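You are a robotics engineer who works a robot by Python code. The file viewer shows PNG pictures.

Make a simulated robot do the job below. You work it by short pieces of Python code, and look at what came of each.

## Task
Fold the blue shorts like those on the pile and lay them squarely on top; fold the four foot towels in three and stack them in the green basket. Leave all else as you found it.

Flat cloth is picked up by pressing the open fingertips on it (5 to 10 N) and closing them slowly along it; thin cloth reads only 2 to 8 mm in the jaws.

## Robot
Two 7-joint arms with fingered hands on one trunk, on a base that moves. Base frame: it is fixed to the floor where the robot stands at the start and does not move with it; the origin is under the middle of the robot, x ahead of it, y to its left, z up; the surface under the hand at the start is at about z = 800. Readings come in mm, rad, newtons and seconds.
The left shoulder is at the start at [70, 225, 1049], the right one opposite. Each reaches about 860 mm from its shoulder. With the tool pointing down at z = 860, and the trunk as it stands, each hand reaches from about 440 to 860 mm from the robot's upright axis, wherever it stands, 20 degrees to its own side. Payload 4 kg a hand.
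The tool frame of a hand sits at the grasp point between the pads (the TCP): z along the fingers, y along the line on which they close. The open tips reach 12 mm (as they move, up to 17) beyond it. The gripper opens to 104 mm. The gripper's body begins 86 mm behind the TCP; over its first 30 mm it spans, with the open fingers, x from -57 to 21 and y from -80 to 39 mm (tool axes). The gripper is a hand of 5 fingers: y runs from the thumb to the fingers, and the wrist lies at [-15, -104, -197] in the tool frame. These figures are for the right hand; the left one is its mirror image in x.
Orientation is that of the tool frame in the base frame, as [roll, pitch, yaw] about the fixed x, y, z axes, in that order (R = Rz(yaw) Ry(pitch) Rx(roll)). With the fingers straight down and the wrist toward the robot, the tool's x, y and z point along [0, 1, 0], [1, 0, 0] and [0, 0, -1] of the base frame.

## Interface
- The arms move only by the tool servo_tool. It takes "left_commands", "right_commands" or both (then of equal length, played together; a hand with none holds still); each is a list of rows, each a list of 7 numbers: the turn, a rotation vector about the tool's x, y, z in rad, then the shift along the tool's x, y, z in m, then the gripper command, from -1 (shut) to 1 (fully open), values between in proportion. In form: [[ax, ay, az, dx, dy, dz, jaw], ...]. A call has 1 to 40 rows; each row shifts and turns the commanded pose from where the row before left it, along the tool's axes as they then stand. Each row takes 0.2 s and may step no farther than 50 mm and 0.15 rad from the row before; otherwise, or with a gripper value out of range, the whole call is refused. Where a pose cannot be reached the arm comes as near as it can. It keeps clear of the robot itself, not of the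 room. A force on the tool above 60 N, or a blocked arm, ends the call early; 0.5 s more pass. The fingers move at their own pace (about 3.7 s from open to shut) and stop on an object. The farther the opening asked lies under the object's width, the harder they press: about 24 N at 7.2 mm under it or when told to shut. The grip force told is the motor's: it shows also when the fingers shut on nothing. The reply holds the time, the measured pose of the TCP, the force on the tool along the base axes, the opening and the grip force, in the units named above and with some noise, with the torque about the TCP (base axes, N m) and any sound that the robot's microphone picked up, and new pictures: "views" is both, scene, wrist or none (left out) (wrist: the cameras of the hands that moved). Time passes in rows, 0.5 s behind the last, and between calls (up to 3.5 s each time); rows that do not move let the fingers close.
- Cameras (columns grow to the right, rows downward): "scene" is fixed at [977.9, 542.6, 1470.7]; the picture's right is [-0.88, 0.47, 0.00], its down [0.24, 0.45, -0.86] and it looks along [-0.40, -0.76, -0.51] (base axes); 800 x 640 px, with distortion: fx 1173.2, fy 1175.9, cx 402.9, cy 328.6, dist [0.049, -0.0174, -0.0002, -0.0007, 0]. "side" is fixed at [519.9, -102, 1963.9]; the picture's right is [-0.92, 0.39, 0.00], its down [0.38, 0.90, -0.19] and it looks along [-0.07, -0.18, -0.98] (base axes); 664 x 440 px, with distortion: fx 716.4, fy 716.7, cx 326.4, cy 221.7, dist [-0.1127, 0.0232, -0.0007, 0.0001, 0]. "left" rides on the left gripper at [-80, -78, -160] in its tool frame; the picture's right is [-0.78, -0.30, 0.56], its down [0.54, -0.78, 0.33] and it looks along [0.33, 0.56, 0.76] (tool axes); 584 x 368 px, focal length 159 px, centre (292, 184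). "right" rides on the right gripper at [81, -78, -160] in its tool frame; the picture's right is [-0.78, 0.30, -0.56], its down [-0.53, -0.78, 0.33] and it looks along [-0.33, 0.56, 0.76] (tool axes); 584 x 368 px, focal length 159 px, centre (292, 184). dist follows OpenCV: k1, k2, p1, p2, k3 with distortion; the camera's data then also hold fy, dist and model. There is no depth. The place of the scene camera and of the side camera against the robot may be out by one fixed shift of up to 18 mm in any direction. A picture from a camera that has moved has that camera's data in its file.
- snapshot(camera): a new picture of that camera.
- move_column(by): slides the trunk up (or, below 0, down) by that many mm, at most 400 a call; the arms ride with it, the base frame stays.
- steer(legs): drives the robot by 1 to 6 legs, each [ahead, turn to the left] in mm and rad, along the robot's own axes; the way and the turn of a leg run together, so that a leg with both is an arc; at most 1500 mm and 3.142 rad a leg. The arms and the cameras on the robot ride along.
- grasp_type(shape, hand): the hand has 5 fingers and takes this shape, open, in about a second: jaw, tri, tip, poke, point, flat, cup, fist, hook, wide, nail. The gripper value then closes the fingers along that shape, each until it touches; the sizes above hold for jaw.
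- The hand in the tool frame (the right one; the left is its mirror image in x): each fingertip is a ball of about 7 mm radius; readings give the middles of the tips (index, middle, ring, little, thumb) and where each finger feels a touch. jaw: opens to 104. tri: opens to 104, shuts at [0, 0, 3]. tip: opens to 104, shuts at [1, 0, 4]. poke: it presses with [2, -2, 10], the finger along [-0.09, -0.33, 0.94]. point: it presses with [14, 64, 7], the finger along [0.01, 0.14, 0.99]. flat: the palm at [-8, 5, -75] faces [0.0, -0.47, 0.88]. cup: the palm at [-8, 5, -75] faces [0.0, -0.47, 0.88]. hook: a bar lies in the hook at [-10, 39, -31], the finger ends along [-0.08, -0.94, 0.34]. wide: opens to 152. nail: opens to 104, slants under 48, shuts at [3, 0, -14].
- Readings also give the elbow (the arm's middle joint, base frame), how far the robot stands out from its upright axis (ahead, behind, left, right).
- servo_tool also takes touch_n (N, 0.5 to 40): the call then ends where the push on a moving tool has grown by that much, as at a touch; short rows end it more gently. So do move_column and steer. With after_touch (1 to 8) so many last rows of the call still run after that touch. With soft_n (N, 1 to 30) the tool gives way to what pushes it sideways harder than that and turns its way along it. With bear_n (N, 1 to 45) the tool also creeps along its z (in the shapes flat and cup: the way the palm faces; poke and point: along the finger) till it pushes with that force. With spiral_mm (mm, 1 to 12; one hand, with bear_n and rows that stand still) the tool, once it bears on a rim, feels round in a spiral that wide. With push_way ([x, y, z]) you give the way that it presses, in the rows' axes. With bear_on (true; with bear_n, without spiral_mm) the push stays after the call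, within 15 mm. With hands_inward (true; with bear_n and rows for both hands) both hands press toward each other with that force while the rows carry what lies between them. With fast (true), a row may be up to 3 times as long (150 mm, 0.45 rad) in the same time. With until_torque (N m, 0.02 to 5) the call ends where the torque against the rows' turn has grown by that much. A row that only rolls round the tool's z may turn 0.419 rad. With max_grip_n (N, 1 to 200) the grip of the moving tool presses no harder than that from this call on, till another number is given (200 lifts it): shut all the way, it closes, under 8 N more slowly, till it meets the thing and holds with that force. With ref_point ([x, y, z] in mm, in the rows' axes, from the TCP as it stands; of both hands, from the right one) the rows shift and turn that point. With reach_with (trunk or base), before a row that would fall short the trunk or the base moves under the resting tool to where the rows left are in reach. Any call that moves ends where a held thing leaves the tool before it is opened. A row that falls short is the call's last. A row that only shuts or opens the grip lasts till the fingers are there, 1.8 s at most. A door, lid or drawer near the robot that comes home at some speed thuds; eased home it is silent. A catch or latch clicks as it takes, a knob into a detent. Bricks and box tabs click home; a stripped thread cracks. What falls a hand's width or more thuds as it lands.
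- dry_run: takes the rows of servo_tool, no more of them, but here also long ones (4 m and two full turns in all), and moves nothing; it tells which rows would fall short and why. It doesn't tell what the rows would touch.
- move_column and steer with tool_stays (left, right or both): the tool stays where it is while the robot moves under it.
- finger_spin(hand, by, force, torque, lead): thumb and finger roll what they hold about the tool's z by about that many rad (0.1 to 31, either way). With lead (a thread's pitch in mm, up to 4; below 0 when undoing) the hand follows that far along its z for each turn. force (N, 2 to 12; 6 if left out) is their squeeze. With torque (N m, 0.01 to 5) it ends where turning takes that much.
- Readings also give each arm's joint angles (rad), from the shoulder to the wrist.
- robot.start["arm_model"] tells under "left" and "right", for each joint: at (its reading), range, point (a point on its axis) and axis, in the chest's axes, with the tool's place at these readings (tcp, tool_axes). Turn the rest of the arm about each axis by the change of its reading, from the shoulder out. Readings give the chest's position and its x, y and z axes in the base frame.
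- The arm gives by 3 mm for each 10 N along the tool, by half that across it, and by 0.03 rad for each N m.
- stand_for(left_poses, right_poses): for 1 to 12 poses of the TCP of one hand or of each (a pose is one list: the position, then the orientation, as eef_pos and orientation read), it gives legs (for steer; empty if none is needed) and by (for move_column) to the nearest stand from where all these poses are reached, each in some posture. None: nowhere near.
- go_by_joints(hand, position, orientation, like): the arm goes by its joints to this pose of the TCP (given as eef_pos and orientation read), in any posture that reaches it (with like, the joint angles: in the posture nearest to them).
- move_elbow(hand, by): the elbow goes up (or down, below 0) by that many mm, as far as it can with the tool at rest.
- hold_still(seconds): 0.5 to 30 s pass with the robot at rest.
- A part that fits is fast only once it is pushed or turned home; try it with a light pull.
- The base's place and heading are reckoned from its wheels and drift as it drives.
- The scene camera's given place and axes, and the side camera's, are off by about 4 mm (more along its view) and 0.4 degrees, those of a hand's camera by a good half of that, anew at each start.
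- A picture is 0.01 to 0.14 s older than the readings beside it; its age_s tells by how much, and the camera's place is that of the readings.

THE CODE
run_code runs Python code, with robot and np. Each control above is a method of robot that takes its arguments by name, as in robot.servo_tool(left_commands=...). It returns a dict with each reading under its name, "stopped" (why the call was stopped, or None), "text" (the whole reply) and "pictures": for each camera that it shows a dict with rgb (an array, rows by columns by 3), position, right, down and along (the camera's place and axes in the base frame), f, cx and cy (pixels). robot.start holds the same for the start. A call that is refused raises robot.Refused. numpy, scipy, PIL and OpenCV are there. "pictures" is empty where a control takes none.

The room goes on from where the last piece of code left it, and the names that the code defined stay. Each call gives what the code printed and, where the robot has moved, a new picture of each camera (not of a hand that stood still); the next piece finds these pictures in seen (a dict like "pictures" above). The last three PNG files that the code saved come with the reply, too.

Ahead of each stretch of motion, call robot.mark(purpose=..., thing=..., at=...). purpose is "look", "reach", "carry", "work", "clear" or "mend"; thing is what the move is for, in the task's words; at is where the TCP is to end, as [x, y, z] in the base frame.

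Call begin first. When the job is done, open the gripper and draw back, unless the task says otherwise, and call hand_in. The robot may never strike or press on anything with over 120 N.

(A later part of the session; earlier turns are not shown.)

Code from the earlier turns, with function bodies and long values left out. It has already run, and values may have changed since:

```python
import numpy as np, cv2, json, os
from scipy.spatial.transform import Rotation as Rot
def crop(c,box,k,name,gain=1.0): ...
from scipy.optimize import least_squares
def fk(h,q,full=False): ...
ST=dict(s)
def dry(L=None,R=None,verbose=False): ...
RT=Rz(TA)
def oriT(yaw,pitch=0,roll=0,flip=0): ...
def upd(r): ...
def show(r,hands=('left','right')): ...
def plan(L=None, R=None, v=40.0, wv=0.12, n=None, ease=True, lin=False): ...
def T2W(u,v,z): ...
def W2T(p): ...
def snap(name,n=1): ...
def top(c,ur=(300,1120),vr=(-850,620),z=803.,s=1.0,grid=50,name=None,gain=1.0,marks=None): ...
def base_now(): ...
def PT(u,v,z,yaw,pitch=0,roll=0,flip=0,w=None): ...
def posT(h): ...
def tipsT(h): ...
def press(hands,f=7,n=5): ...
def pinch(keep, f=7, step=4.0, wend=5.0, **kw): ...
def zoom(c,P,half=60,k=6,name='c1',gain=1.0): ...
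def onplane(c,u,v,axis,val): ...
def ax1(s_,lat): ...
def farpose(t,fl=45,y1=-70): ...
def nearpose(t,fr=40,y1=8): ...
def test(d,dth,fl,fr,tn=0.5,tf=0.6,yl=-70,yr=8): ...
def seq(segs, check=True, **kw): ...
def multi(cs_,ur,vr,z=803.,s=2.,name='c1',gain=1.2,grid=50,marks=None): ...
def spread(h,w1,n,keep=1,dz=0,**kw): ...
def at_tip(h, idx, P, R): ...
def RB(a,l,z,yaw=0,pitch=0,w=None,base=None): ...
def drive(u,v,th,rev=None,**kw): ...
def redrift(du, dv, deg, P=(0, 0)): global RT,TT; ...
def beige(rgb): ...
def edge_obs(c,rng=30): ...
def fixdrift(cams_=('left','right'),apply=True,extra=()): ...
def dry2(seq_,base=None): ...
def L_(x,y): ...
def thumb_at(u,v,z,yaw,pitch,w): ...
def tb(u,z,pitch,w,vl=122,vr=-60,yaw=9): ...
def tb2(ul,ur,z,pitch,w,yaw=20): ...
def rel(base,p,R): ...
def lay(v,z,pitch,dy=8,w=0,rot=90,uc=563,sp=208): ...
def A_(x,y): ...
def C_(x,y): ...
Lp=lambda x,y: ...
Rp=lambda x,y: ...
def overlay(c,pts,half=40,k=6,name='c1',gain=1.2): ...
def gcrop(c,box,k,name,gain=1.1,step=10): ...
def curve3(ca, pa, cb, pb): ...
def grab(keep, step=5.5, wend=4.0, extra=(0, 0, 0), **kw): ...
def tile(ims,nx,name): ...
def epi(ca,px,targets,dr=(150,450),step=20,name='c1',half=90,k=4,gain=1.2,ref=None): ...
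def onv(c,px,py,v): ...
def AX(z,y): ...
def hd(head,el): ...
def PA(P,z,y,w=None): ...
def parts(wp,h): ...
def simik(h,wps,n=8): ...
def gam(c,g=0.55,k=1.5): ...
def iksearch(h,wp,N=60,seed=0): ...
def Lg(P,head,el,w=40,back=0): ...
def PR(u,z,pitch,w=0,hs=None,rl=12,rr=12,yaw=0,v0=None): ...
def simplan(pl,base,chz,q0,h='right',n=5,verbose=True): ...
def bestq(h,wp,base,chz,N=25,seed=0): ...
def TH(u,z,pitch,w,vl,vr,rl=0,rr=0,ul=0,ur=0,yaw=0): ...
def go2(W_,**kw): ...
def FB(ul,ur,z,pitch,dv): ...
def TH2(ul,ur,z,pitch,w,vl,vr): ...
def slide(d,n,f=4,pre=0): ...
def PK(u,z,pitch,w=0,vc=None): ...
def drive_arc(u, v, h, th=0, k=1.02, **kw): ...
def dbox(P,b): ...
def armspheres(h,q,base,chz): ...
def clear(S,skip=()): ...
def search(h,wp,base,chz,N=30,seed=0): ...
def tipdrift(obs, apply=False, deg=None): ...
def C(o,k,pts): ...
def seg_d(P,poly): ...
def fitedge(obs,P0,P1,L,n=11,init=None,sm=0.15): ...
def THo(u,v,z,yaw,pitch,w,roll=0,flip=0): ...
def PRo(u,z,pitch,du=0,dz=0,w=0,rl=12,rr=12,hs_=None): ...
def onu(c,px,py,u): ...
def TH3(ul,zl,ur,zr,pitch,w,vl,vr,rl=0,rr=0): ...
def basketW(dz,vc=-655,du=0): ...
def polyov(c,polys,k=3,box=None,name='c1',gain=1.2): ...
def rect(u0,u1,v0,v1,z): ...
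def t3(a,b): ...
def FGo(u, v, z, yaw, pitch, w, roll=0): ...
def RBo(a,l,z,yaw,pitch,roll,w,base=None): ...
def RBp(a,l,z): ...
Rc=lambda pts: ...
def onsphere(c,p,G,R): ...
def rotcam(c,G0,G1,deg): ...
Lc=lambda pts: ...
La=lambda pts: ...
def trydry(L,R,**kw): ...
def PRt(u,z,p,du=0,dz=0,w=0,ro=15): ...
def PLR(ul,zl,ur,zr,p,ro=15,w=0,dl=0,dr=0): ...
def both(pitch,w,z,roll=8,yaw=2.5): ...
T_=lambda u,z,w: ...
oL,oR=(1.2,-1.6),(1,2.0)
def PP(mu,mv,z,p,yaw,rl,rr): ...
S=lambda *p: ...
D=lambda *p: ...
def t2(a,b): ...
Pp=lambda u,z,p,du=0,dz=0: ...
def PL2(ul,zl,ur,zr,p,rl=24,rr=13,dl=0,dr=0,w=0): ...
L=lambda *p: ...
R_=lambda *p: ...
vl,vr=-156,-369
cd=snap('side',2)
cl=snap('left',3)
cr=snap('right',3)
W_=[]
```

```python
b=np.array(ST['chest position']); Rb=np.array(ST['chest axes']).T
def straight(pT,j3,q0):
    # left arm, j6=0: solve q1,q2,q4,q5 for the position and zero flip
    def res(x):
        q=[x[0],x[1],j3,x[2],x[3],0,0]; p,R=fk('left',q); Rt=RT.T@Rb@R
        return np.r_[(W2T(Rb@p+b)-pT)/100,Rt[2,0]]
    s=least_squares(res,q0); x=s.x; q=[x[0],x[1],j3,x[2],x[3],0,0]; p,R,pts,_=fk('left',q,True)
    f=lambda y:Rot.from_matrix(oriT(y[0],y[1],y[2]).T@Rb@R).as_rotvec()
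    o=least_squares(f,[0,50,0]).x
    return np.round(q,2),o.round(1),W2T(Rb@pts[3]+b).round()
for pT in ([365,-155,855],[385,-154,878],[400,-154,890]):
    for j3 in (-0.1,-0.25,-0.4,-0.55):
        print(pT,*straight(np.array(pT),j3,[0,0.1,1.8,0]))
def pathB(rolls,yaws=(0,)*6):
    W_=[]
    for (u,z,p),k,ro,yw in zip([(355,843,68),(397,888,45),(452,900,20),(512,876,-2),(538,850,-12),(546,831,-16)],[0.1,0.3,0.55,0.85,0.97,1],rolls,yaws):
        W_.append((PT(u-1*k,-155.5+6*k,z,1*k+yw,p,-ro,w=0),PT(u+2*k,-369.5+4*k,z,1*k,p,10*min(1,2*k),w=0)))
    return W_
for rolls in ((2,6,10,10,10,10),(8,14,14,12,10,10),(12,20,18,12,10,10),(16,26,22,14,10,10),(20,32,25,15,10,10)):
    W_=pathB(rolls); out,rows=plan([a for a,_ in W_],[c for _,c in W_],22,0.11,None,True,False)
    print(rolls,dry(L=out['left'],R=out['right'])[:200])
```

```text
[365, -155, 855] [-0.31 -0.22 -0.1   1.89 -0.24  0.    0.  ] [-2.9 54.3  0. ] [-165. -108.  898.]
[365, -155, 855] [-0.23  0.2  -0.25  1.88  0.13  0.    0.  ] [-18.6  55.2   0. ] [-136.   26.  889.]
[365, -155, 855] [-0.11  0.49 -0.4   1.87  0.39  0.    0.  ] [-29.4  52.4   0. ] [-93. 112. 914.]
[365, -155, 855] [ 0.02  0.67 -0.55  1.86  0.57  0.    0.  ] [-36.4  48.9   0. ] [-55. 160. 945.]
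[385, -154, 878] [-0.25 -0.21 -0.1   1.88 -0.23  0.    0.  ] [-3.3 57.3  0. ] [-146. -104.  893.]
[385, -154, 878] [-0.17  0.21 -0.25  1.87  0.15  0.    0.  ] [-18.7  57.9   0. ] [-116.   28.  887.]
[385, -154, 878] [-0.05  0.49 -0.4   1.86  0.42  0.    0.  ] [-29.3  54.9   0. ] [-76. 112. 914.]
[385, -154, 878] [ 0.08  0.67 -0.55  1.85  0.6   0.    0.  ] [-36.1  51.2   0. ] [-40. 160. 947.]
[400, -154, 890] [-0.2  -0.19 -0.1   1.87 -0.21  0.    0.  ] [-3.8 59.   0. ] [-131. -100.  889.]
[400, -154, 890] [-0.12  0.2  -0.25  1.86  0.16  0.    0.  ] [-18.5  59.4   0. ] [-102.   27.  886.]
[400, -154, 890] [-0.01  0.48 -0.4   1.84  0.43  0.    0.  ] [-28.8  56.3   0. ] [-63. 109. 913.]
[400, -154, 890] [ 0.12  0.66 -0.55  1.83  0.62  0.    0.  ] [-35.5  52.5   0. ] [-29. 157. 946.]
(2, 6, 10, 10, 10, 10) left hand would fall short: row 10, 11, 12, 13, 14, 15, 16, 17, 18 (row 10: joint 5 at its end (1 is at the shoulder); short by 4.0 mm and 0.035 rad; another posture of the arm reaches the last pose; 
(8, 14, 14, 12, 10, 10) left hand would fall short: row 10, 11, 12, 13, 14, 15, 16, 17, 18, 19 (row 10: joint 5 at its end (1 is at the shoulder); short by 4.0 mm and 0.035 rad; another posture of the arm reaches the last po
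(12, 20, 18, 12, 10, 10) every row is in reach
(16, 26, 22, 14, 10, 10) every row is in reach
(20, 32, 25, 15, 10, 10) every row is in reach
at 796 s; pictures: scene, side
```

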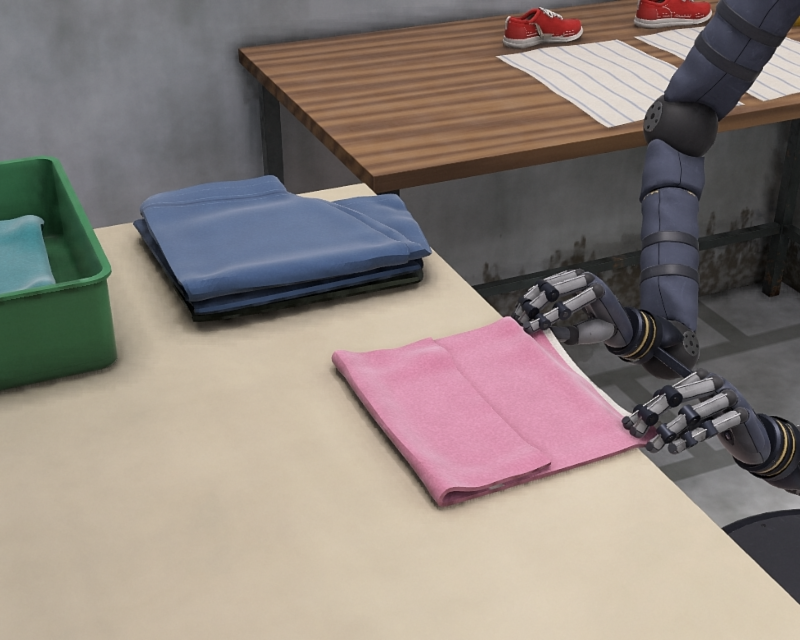

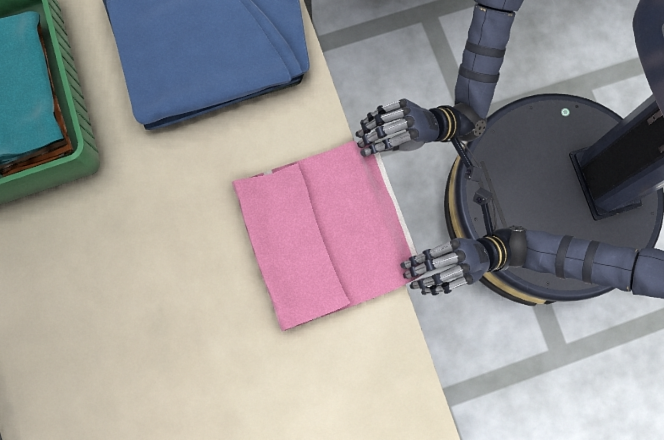

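```python
W_=pathB((16,25,20,13,10,10))
r=go2(W_[:3],v=22,wv=0.11)
print(ST['left_joint angles'],ST['right_joint angles'])
out,rows=plan([a for a,_ in W_[3:]],[c for _,c in W_[3:]],22,0.11,None,True,False)
print(dry(L=out['left'],R=out['right'])[:300])
```

```text
rows 14, wall 27s; err {'left': [88.5, 27.4, -0.2], 'right': [87.8, 26.4, -0.2]}
t=800.1 stopped=None
 left: T[452.7, -151.7, 899.8] F=[-4.5, -1.5, 2.6] w=0.0 g=24.2 elbowT=[22.0, 2.0, 899.0]
 right: T[453.7, -367.8, 899.8] F=[-2.4, -0.5, -0.9] w=0.0 g=24.2 elbowT=[111.0, -672.0, 1031.0]
  left joints allow a turn about the tool's z of: [3.665, -0.524]
  right joints allow a turn about the tool's z of: [1.571, -0.873]
[0.258, 0.134, -0.192, 1.861, 0.229, -1.037, 0.363] [0.836, 0.634, -1.15, 1.82, 0.171, -1.016, 1.255]
every row is in reach
at 800 s; pictures: scene, right, left, side
```

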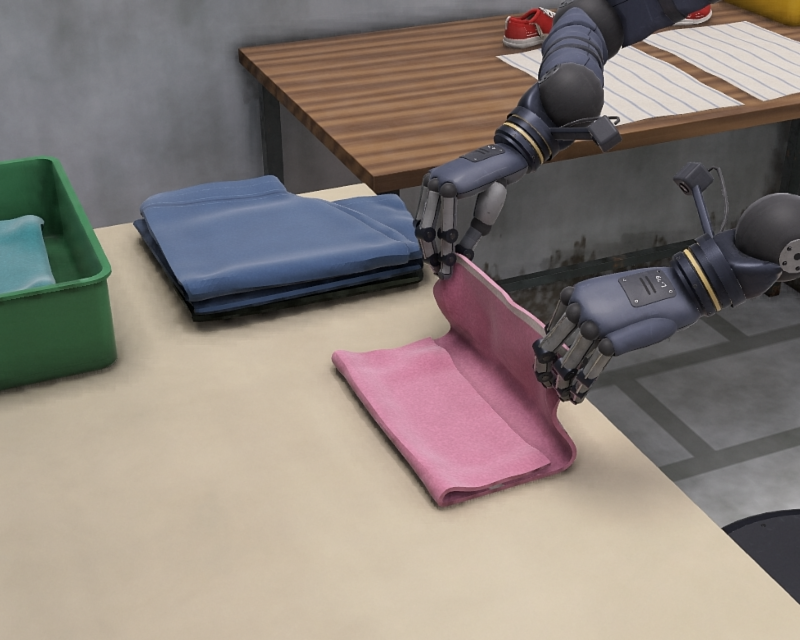

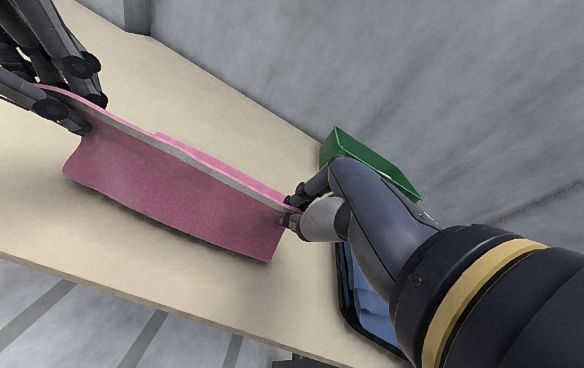

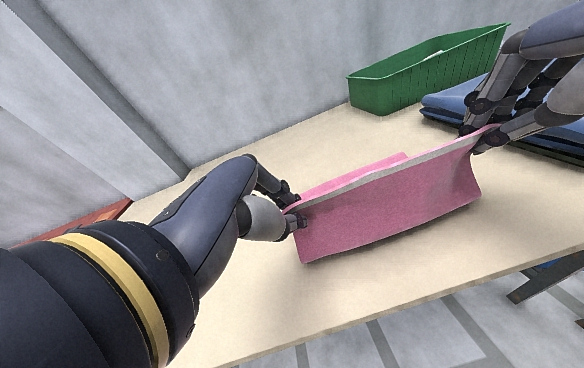

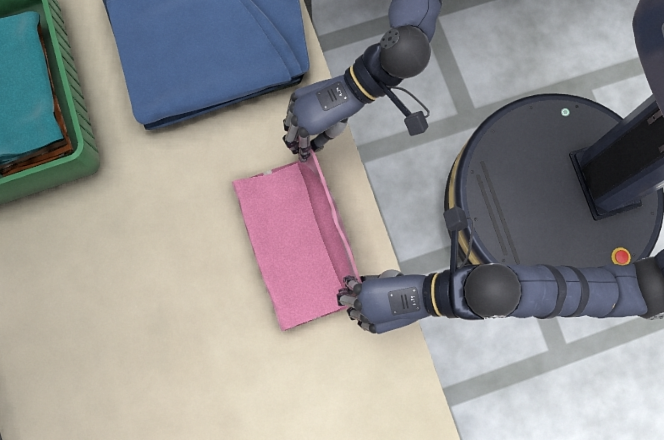

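```python
r=upd(robot.move_elbow(hand='left',by=110)); show(r,('left',)); print(ST['left_joint angles'])
r=go2(W_[3:],v=22,wv=0.11)
cs=snap('scene',2); cd=snap('side',2); cl=snap('left',2); cr=snap('right',2)
multi([cd,cl,cr],(400,640),(-420,-100),z=815,s=1.6,name='c3')
print(tipsT('left').round(1),tipsT('right').round(1))
```

```text
t=802.0 stopped=None
 left: T[451.7, -151.9, 898.7] F=[-3.2, -1.5, 2.0] w=0.0 g=23.8 elbowT=[90.0, 162.0, 1008.0]
[0.642, 0.709, -0.927, 1.862, 0.223, -0.873, 1.216]
rows 9, wall 16s; err {'left': [87.5, 26.3, 0.4], 'right': [87.0, 26.8, -0.1]}
t=804.6 stopped=None
 left: T[545.3, -150.1, 831.4] F=[-1.0, -2.0, 1.1] w=0.0 g=24.2 elbowT=[212.0, 20.0, 1071.0]
 right: T[547.8, -365.6, 830.9] F=[-1.7, -0.3, -0.4] w=0.0 g=24.3 elbowT=[211.0, -518.0, 1091.0]
  left joints allow a turn about the tool's z of: [0.698, -0.698]
  right joints allow a turn about the tool's z of: [0.524, -0.349]
[[ 548.4 -158.4  827.7]
 [ 547.6 -140.4  823.8]
 [ 542.9 -122.9  826.3]
 [ 547.8 -105.2  834.8]
 [ 536.6 -151.5  829.6]] [[ 552.4 -358.3  825.8]
 [ 550.1 -373.5  823.4]
 [ 546.9 -393.   826.5]
 [ 551.6 -410.1  834.7]
 [ 542.  -365.2  829.6]]
at 805 s; pictures: scene, right, left, side, c3.png
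```

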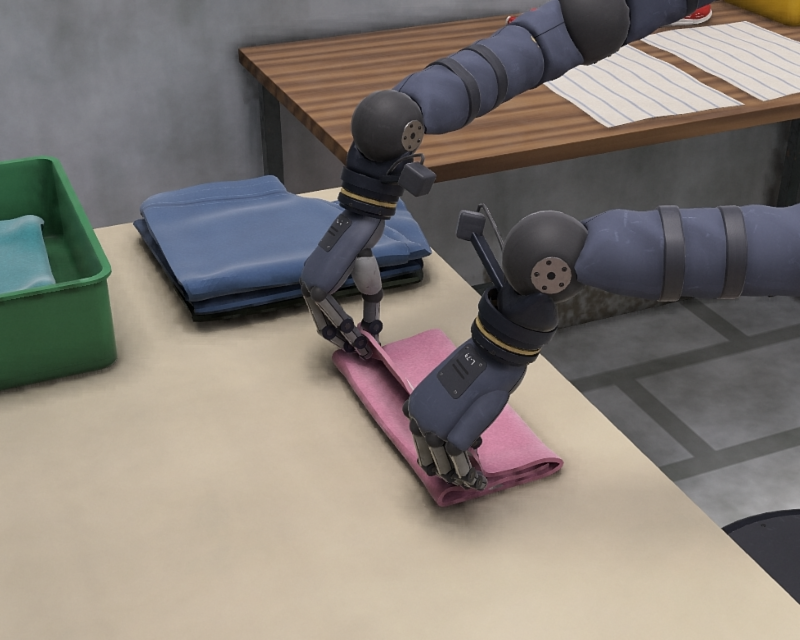

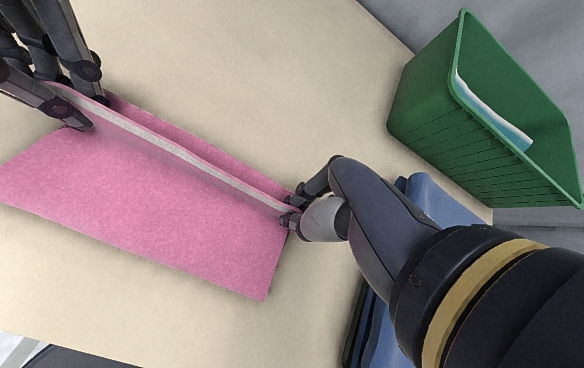

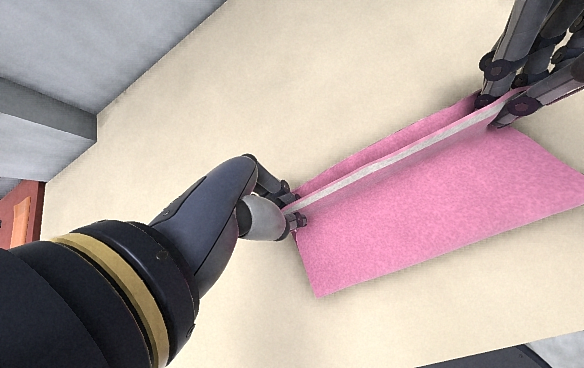

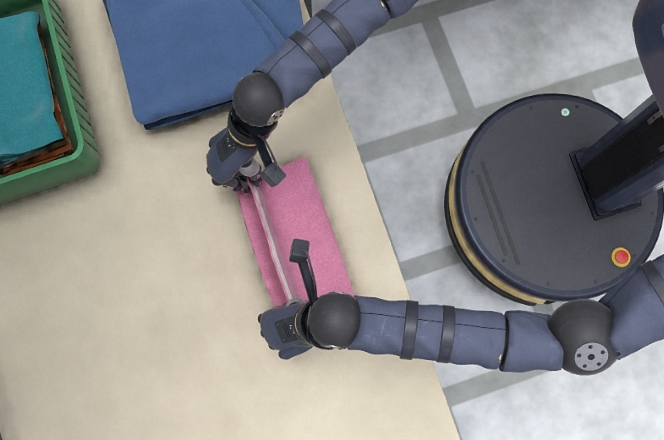

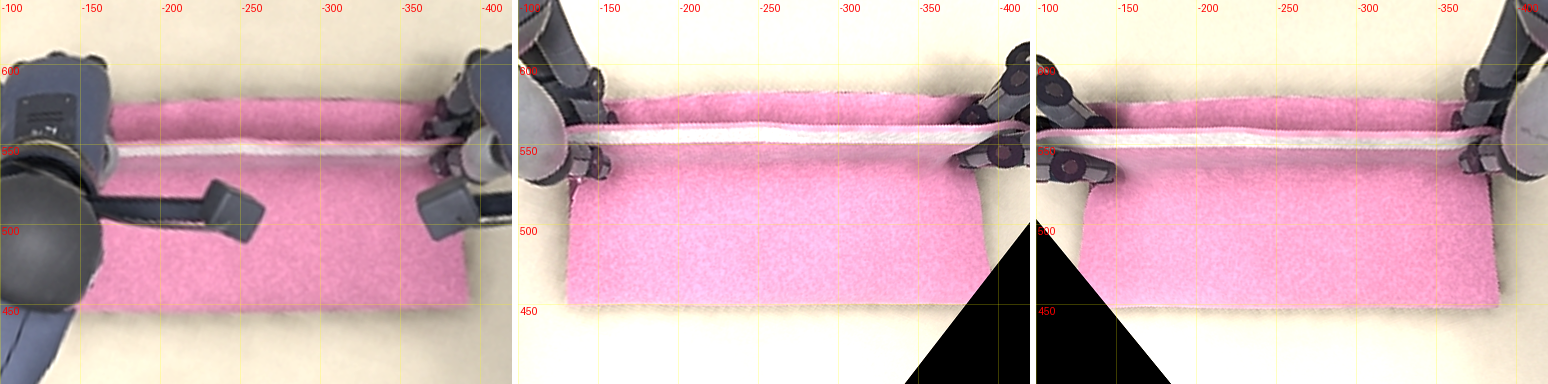

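```python
tl,tr=tipsT('left')[4],tipsT('right')[4]
def both(pitch,w,z,roll=8,yaw=1):
    return (THo(tl[0],tl[1],z,yaw,pitch,w,-roll),THo(tr[0],tr[1],z,yaw,pitch,w,roll))
r=seq([(*both(-3,16,834,5),4),(*both(8,40,833,3),5),(*both(6,52,826,3),3)])
print(tipsT('left').round(1),tipsT('right').round(1))
cs=snap('scene',2); cd=snap('side',2); cl=snap('left',2); cr=snap('right',2)
multi([cd,cl,cr],(400,640),(-420,-100),z=815,s=1.6,name='c3')
```

```text
wall 17s
t=807.4 stopped=None
 left: T[569.6, -151.2, 831.9] F=[-1.4, -0.8, 0.4] w=50.8 g=0.0 elbowT=[192.0, 51.0, 1048.0]
 right: T[574.7, -364.8, 831.8] F=[-1.2, -1.2, -2.1] w=50.4 g=0.1 elbowT=[194.0, -560.0, 1067.0]
  left joints allow a turn about the tool's z of: [1.222, -1.047]
  right joints allow a turn about the tool's z of: [1.047, -0.524]
[[ 601.9 -156.6  831.7]
 [ 602.3 -140.1  830.8]
 [ 601.8 -122.3  833.7]
 [ 602.8 -107.   845.3]
 [ 536.6 -151.6  825.3]] [[ 607.9 -357.5  832. ]
 [ 607.6 -374.7  830.6]
 [ 609.5 -392.   833.9]
 [ 609.7 -408.2  845.1]
 [ 541.2 -365.3  824.6]]
at 807 s; pictures: scene, right, left, side, c3.png
```

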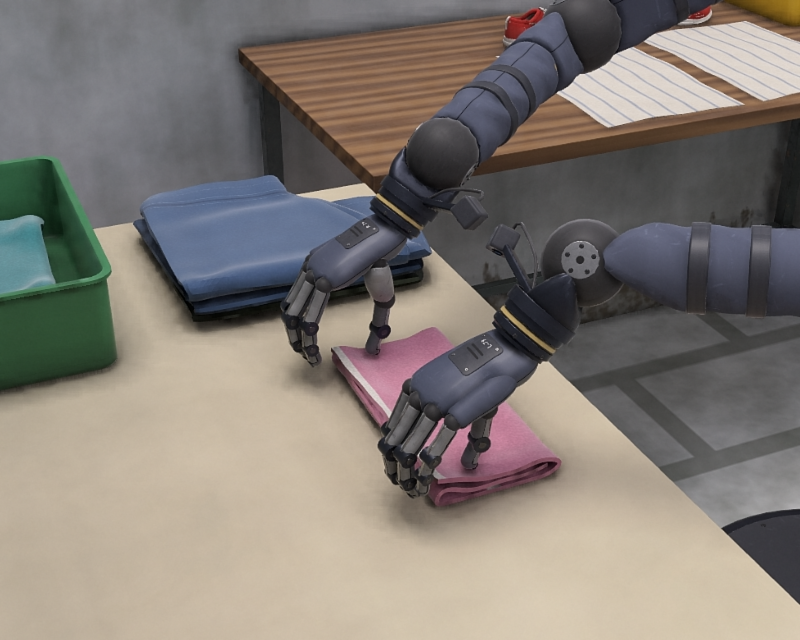

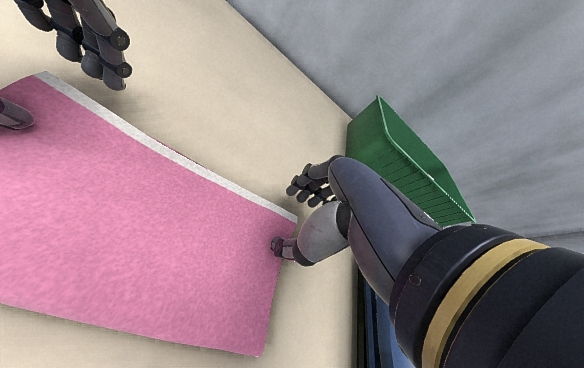

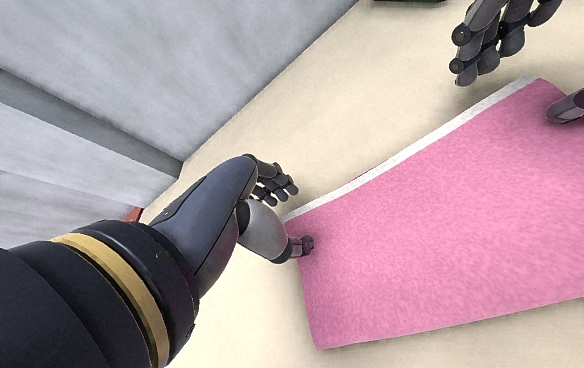

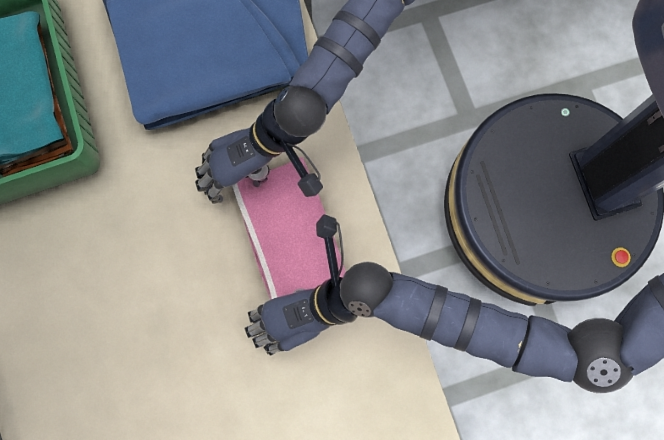

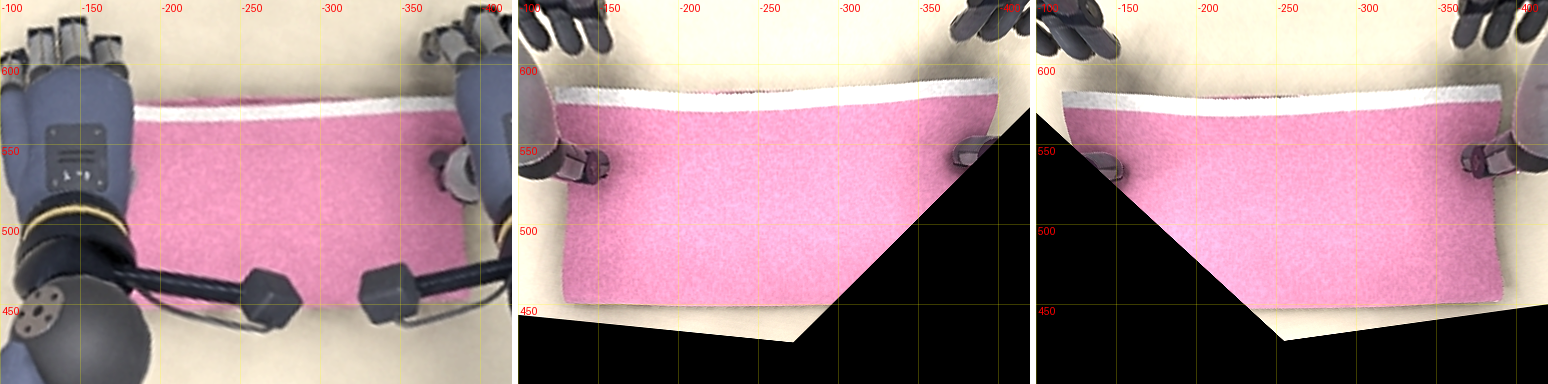

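```python
robot.mark(purpose='work',thing='pink foot towel, slide to the table edge',at=T2W(454,-365,825).round().tolist())
r=slide({'left':(-119,0),'right':(-121,0)},10,f=5,pre=3)
tl,tr=tipsT('left')[4],tipsT('right')[4]; print(tl,tr)
cl=snap('left',2); cr=snap('right',2); cd=snap('side',2)
multi([cd,cl,cr],(280,520),(-420,-100),z=812,s=1.6,name='c2')
```

```text
t=810.5 stopped=None
 left: T[452.6, -151.8, 822.8] F=[1.5, 1.5, 10.4] w=52.0 g=0.0 elbowT=[136.0, 115.0, 1014.0]
 right: T[456.5, -362.3, 821.7] F=[3.1, 0.0, 10.8] w=54.0 g=0.0 elbowT=[140.0, -632.0, 1030.0]
  left joints allow a turn about the tool's z of: [2.618, -2.443]
  right joints allow a turn about the tool's z of: [2.094, -0.873]
24
[ 419.1 -152.9  815.8] [ 421.8 -363.   814.8]
at 810 s; pictures: scene, right, left, side, c2.png
```

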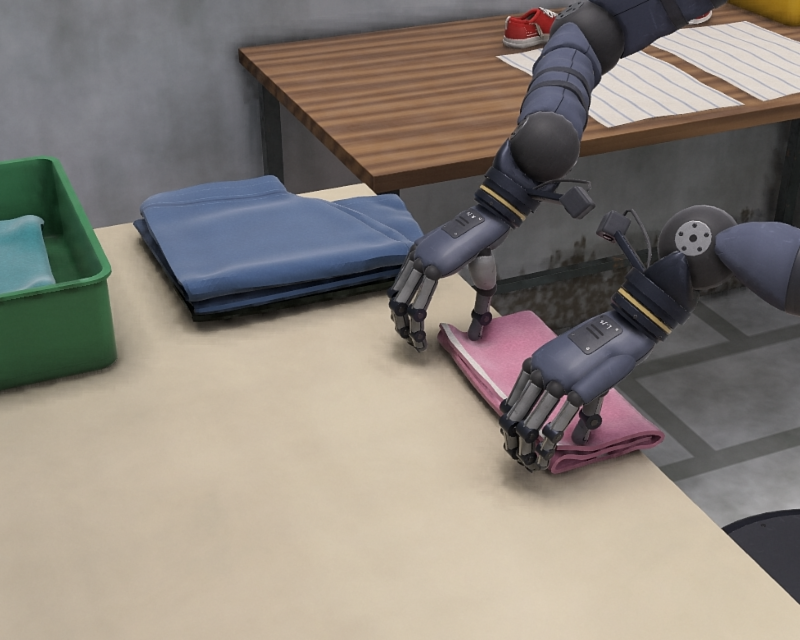

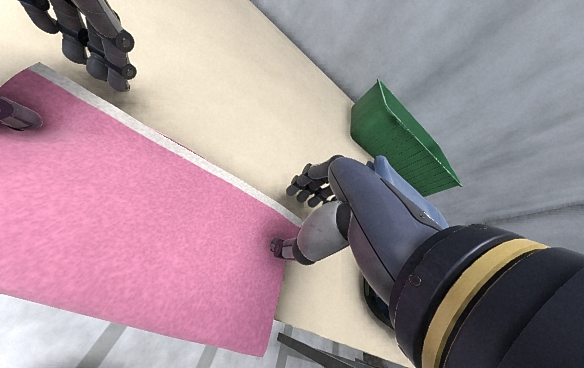

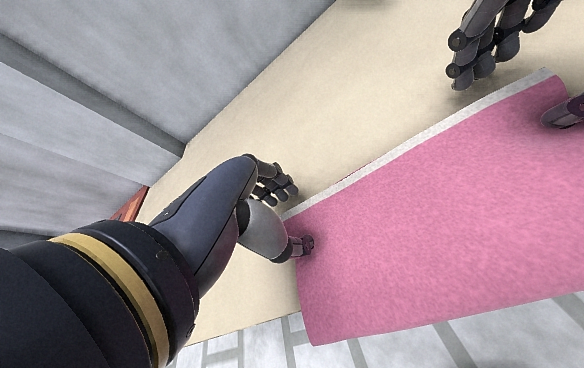

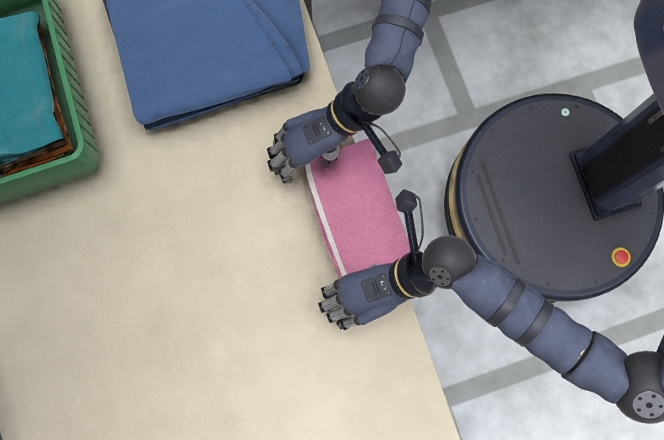

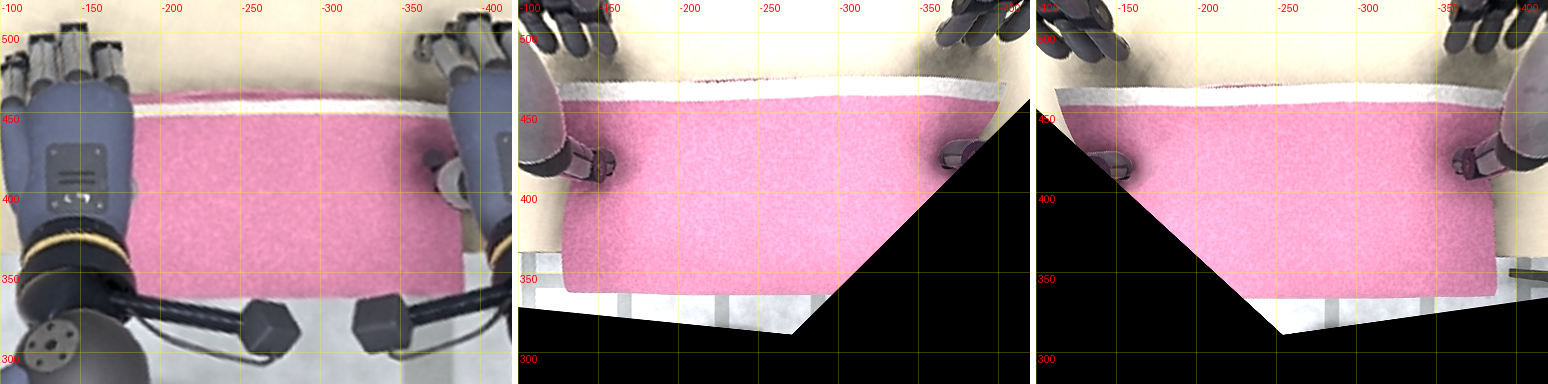

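```python
r=slide({'left':(-12,0),'right':(-11,0)},2,f=5,pre=0)
VC=-260; hs=79
robot.mark(purpose='reach',thing='pink foot towel, folded',at=T2W(351,VC-hs,797).round().tolist())
r=seq([(*TH(403,844,9,55,-154,-361,5,5),2),(*TH(347,847,40,58,-168,-351,8,8),5),(*TH(300,805,72,64,VC+hs,VC-hs,12,12),5),(*TH(303,757,85,70,VC+hs,VC-hs,12,12),3)])
cs=snap('scene',2); cd=snap('side',2); cl=snap('left',3); cr=snap('right',3)
top(cd,(280,520),(-440,-90),z=812,s=2.4,name='c3',gain=1.2)
crop(cl,(250,100,520,290),5,'c1',1.4); crop(cr,(64,100,334,290),5,'c2',1.4)
print(ST['left_joint angles'],ST['right_joint angles'])
```

```text
t=811.4 stopped=None
 left: T[439.9, -151.2, 823.2] F=[1.2, 0.7, 6.5] w=52.8 g=0.0 elbowT=[130.0, 121.0, 1011.0]
 right: T[445.5, -362.9, 821.8] F=[2.3, -0.2, 10.6] w=54.0 g=0.1 elbowT=[135.0, -638.0, 1028.0]
  left joints allow a turn about the tool's z of: [2.967, -1.571]
  right joints allow a turn about the tool's z of: [2.269, -0.873]
8
wall 12s
t=814.8 stopped=None
 left: T[303.4, -180.3, 793.8] F=[-2.9, -1.5, 3.2] w=68.8 g=0.0 elbowT=[0.0, 84.0, 913.0]
 right: T[302.2, -340.0, 791.9] F=[-1.3, -0.5, -3.1] w=71.2 g=0.0 elbowT=[4.0, -600.0, 916.0]
  left joints allow a turn about the tool's z of: [1.745, -0.873]
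  right joints allow a turn about the tool's z of: [0.873, -1.745]
[0.246, 0.436, -1.37, 1.241, -1.97, -1.503, 2.471] [0.328, 0.405, -1.496, 1.201, -1.909, -1.534, 2.484]
at 815 s; pictures: scene, right, left, side, c3.png, c1.png, c2.png
```

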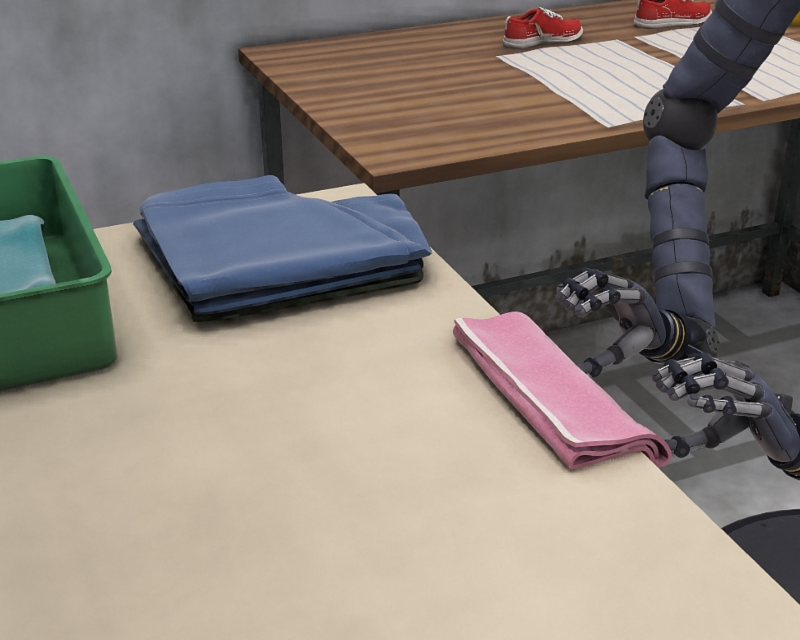

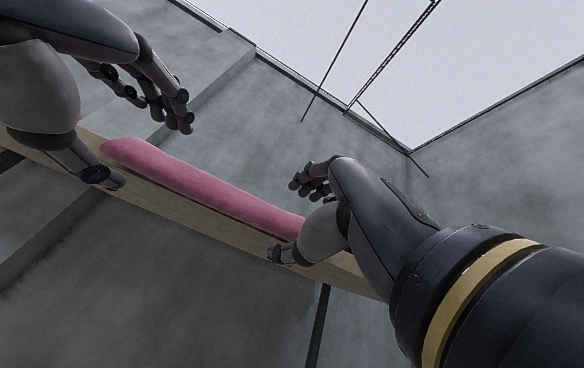

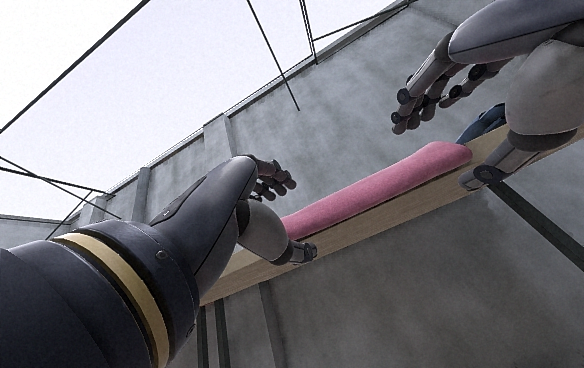

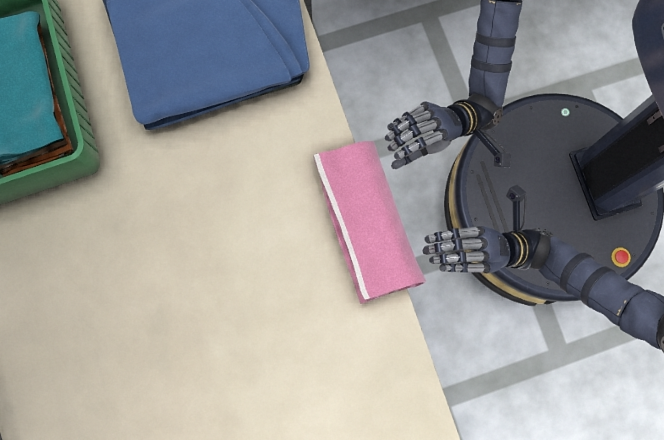

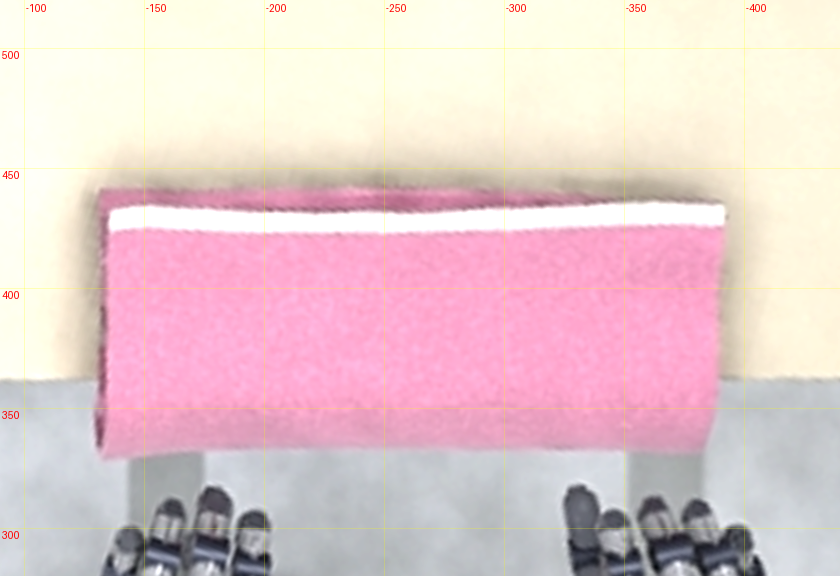

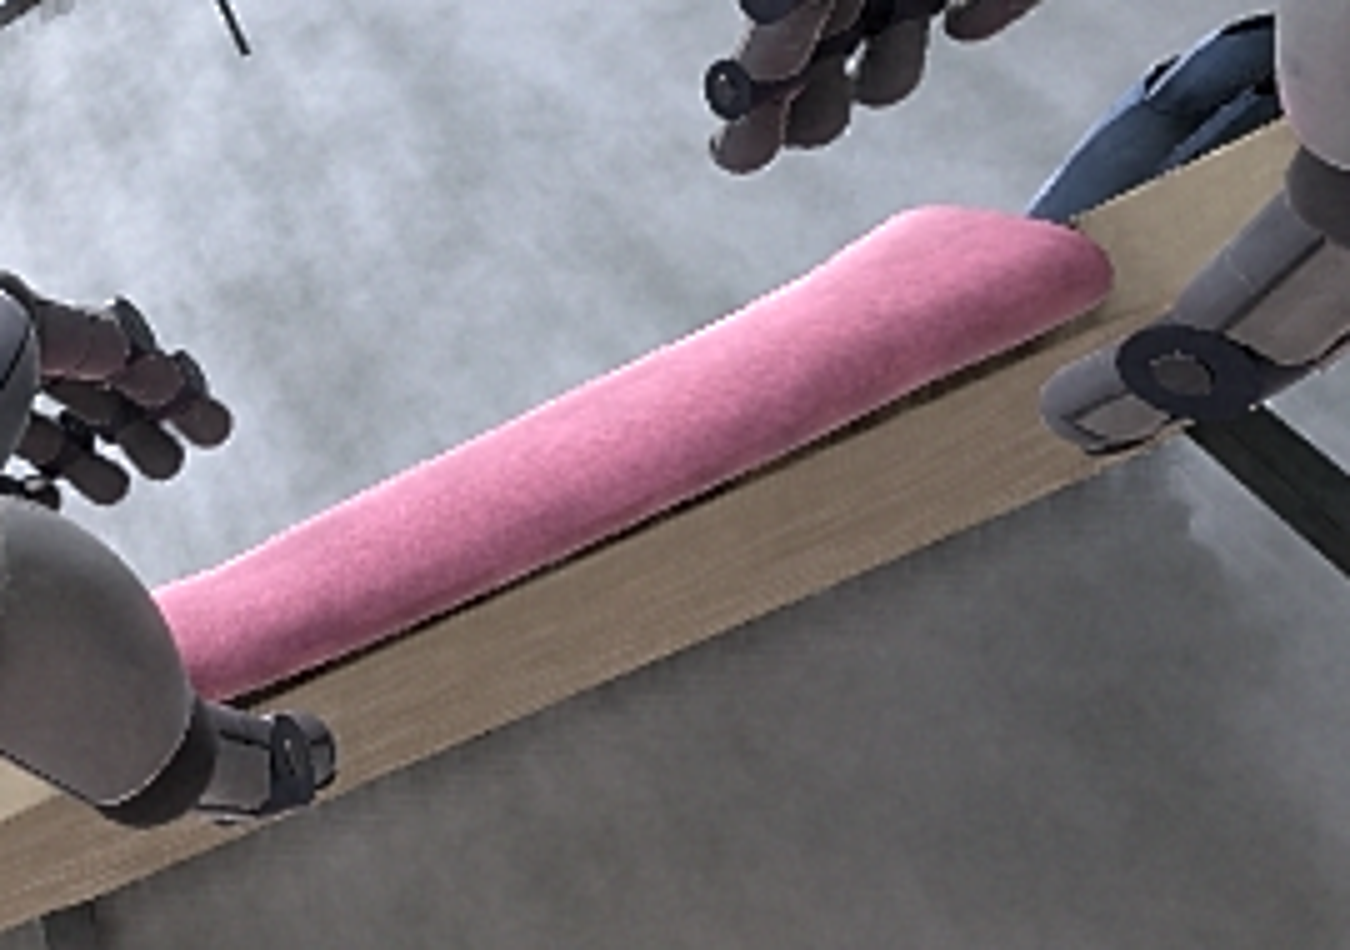

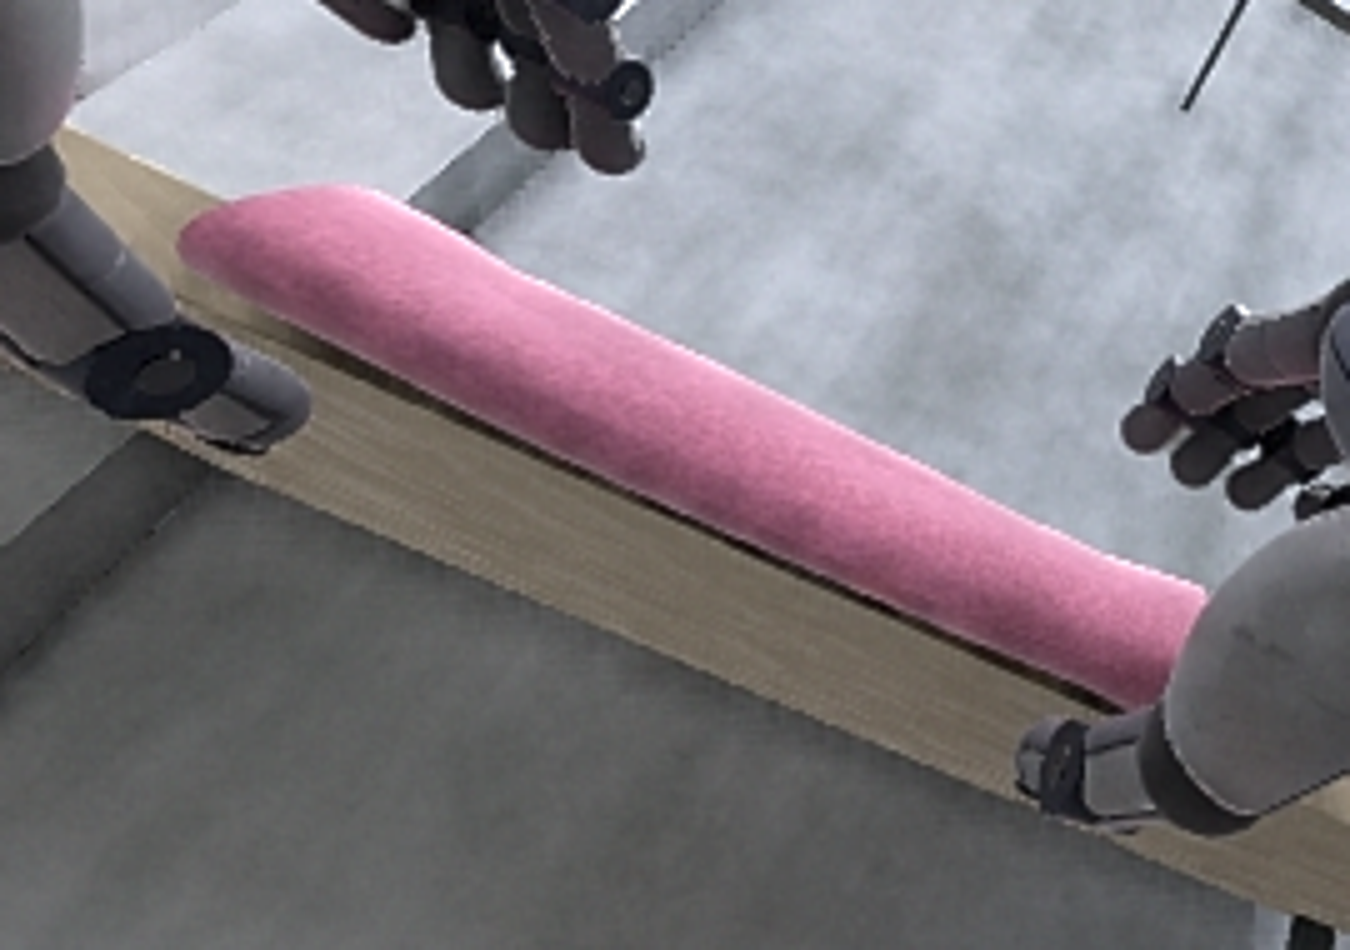

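```python
L=lambda *p:np.array(C((250,100),5,[p])[0])-oL; R_=lambda *p:np.array(C((64,100),5,[p])[0])-oR
for u in (335,342):
    print([onu(cl,*L(*p),u).round().tolist() for p in ((230,697),(400,625),(700,490),(950,370),(1090,305))],[onu(cr,*R_(*p),u).round().tolist() for p in ((200,272),(350,350),(700,520),(1000,652),(1120,708))])
print([onu(cl,*L(*p),352).round().tolist() for p in ((230,570),(600,375),(850,245))],[onu(cr,*R_(*p),352).round().tolist() for p in ((450,225),(800,400),(1120,560))])
print(tipsT('left').round(1),tipsT('right').round(1))
```

```text
[[335.0, -160.0, 771.0], [335.0, -209.0, 770.0], [335.0, -287.0, 770.0], [335.0, -347.0, 771.0], [335.0, -377.0, 772.0]] [[335.0, -130.0, 773.0], [335.0, -163.0, 771.0], [335.0, -246.0, 769.0], [335.0, -325.0, 770.0], [335.0, -361.0, 769.0]]
[[342.0, -157.0, 772.0], [342.0, -208.0, 771.0], [342.0, -289.0, 771.0], [342.0, -351.0, 772.0], [342.0, -382.0, 773.0]] [[342.0, -125.0, 775.0], [342.0, -159.0, 773.0], [342.0, -244.0, 770.0], [342.0, -326.0, 771.0], [342.0, -363.0, 771.0]]
[[352.0, -167.0, 808.0], [352.0, -289.0, 813.0], [352.0, -361.0, 815.0]] [[352.0, -146.0, 815.0], [352.0, -245.0, 814.0], [352.0, -350.0, 813.0]]
[[ 309.5 -187.5  835.9]
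 [ 313.5 -170.2  835. ]
 [ 311.9 -153.6  834.8]
 [ 303.6 -137.3  835.9]
 [ 302.2 -181.   750.6]] [[ 308.4 -333.1  833.1]
 [ 311.9 -349.5  833. ]
 [ 312.4 -366.7  833.9]
 [ 302.9 -383.7  832.3]
 [ 301.2 -339.3  749.8]]
at 815 s; pictures: none, as the robot has not moved
```

```python
T_=lambda u,z,w:TH(u,z,85,w,VC+hs,VC-hs,12,12)
r=seq([(*T_(351,754,70),4)])
print(tipsT('left')[[0,1,4]],tipsT('right')[[0,1,4]])
r=grab({'left':0,'right':0},extra=(-4,0,14))
cs=snap('scene',2); cd=snap('side',2); cl=snap('left',2); cr=snap('right',2)
top(cd,(280,520),(-440,-90),z=812,s=2.4,name='c3',gain=1.2)
crop(cs,(430,240,760,500),3.5,'c2',1.2)
```

```text
wall 2s
t=816.7 stopped=None
 left: T[351.5, -180.3, 796.3] F=[-2.0, -0.3, 1.7] w=68.8 g=0.1 elbowT=[24.0, 69.0, 915.0]
 right: T[352.1, -339.5, 796.5] F=[-2.2, -0.4, -3.1] w=71.2 g=0.0 elbowT=[28.0, -584.0, 920.0]
  left joints allow a turn about the tool's z of: [1.745, -0.698]
  right joints allow a turn about the tool's z of: [0.698, -1.745]
[[ 357.8 -187.1  838.4]
 [ 361.7 -169.8  837.4]
 [ 350.2 -181.3  753.1]] [[ 358.5 -332.7  837.7]
 [ 361.8 -349.1  837.6]
 [ 351.  -338.8  754.4]]
t=820.4 stopped=None
 left: T[347.3, -180.2, 810.1] F=[-3.4, -0.1, 0.6] w=8.4 g=24.1 elbowT=[21.0, 80.0, 918.0]
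 right: T[347.8, -339.5, 810.3] F=[-2.2, -0.3, -2.0] w=7.2 g=24.4 elbowT=[26.0, -596.0, 923.0]
  left_mean force: [-3.34, -0.16, 0.34]
  right_mean force: [-2.28, -0.35, -2.26]
  left joints allow a turn about the tool's z of: [1.745, -0.873]
  right joints allow a turn about the tool's z of: [0.873, -1.745]
wall 26
at 820 s; pictures: scene, right, left, side, c3.png, c2.png
```

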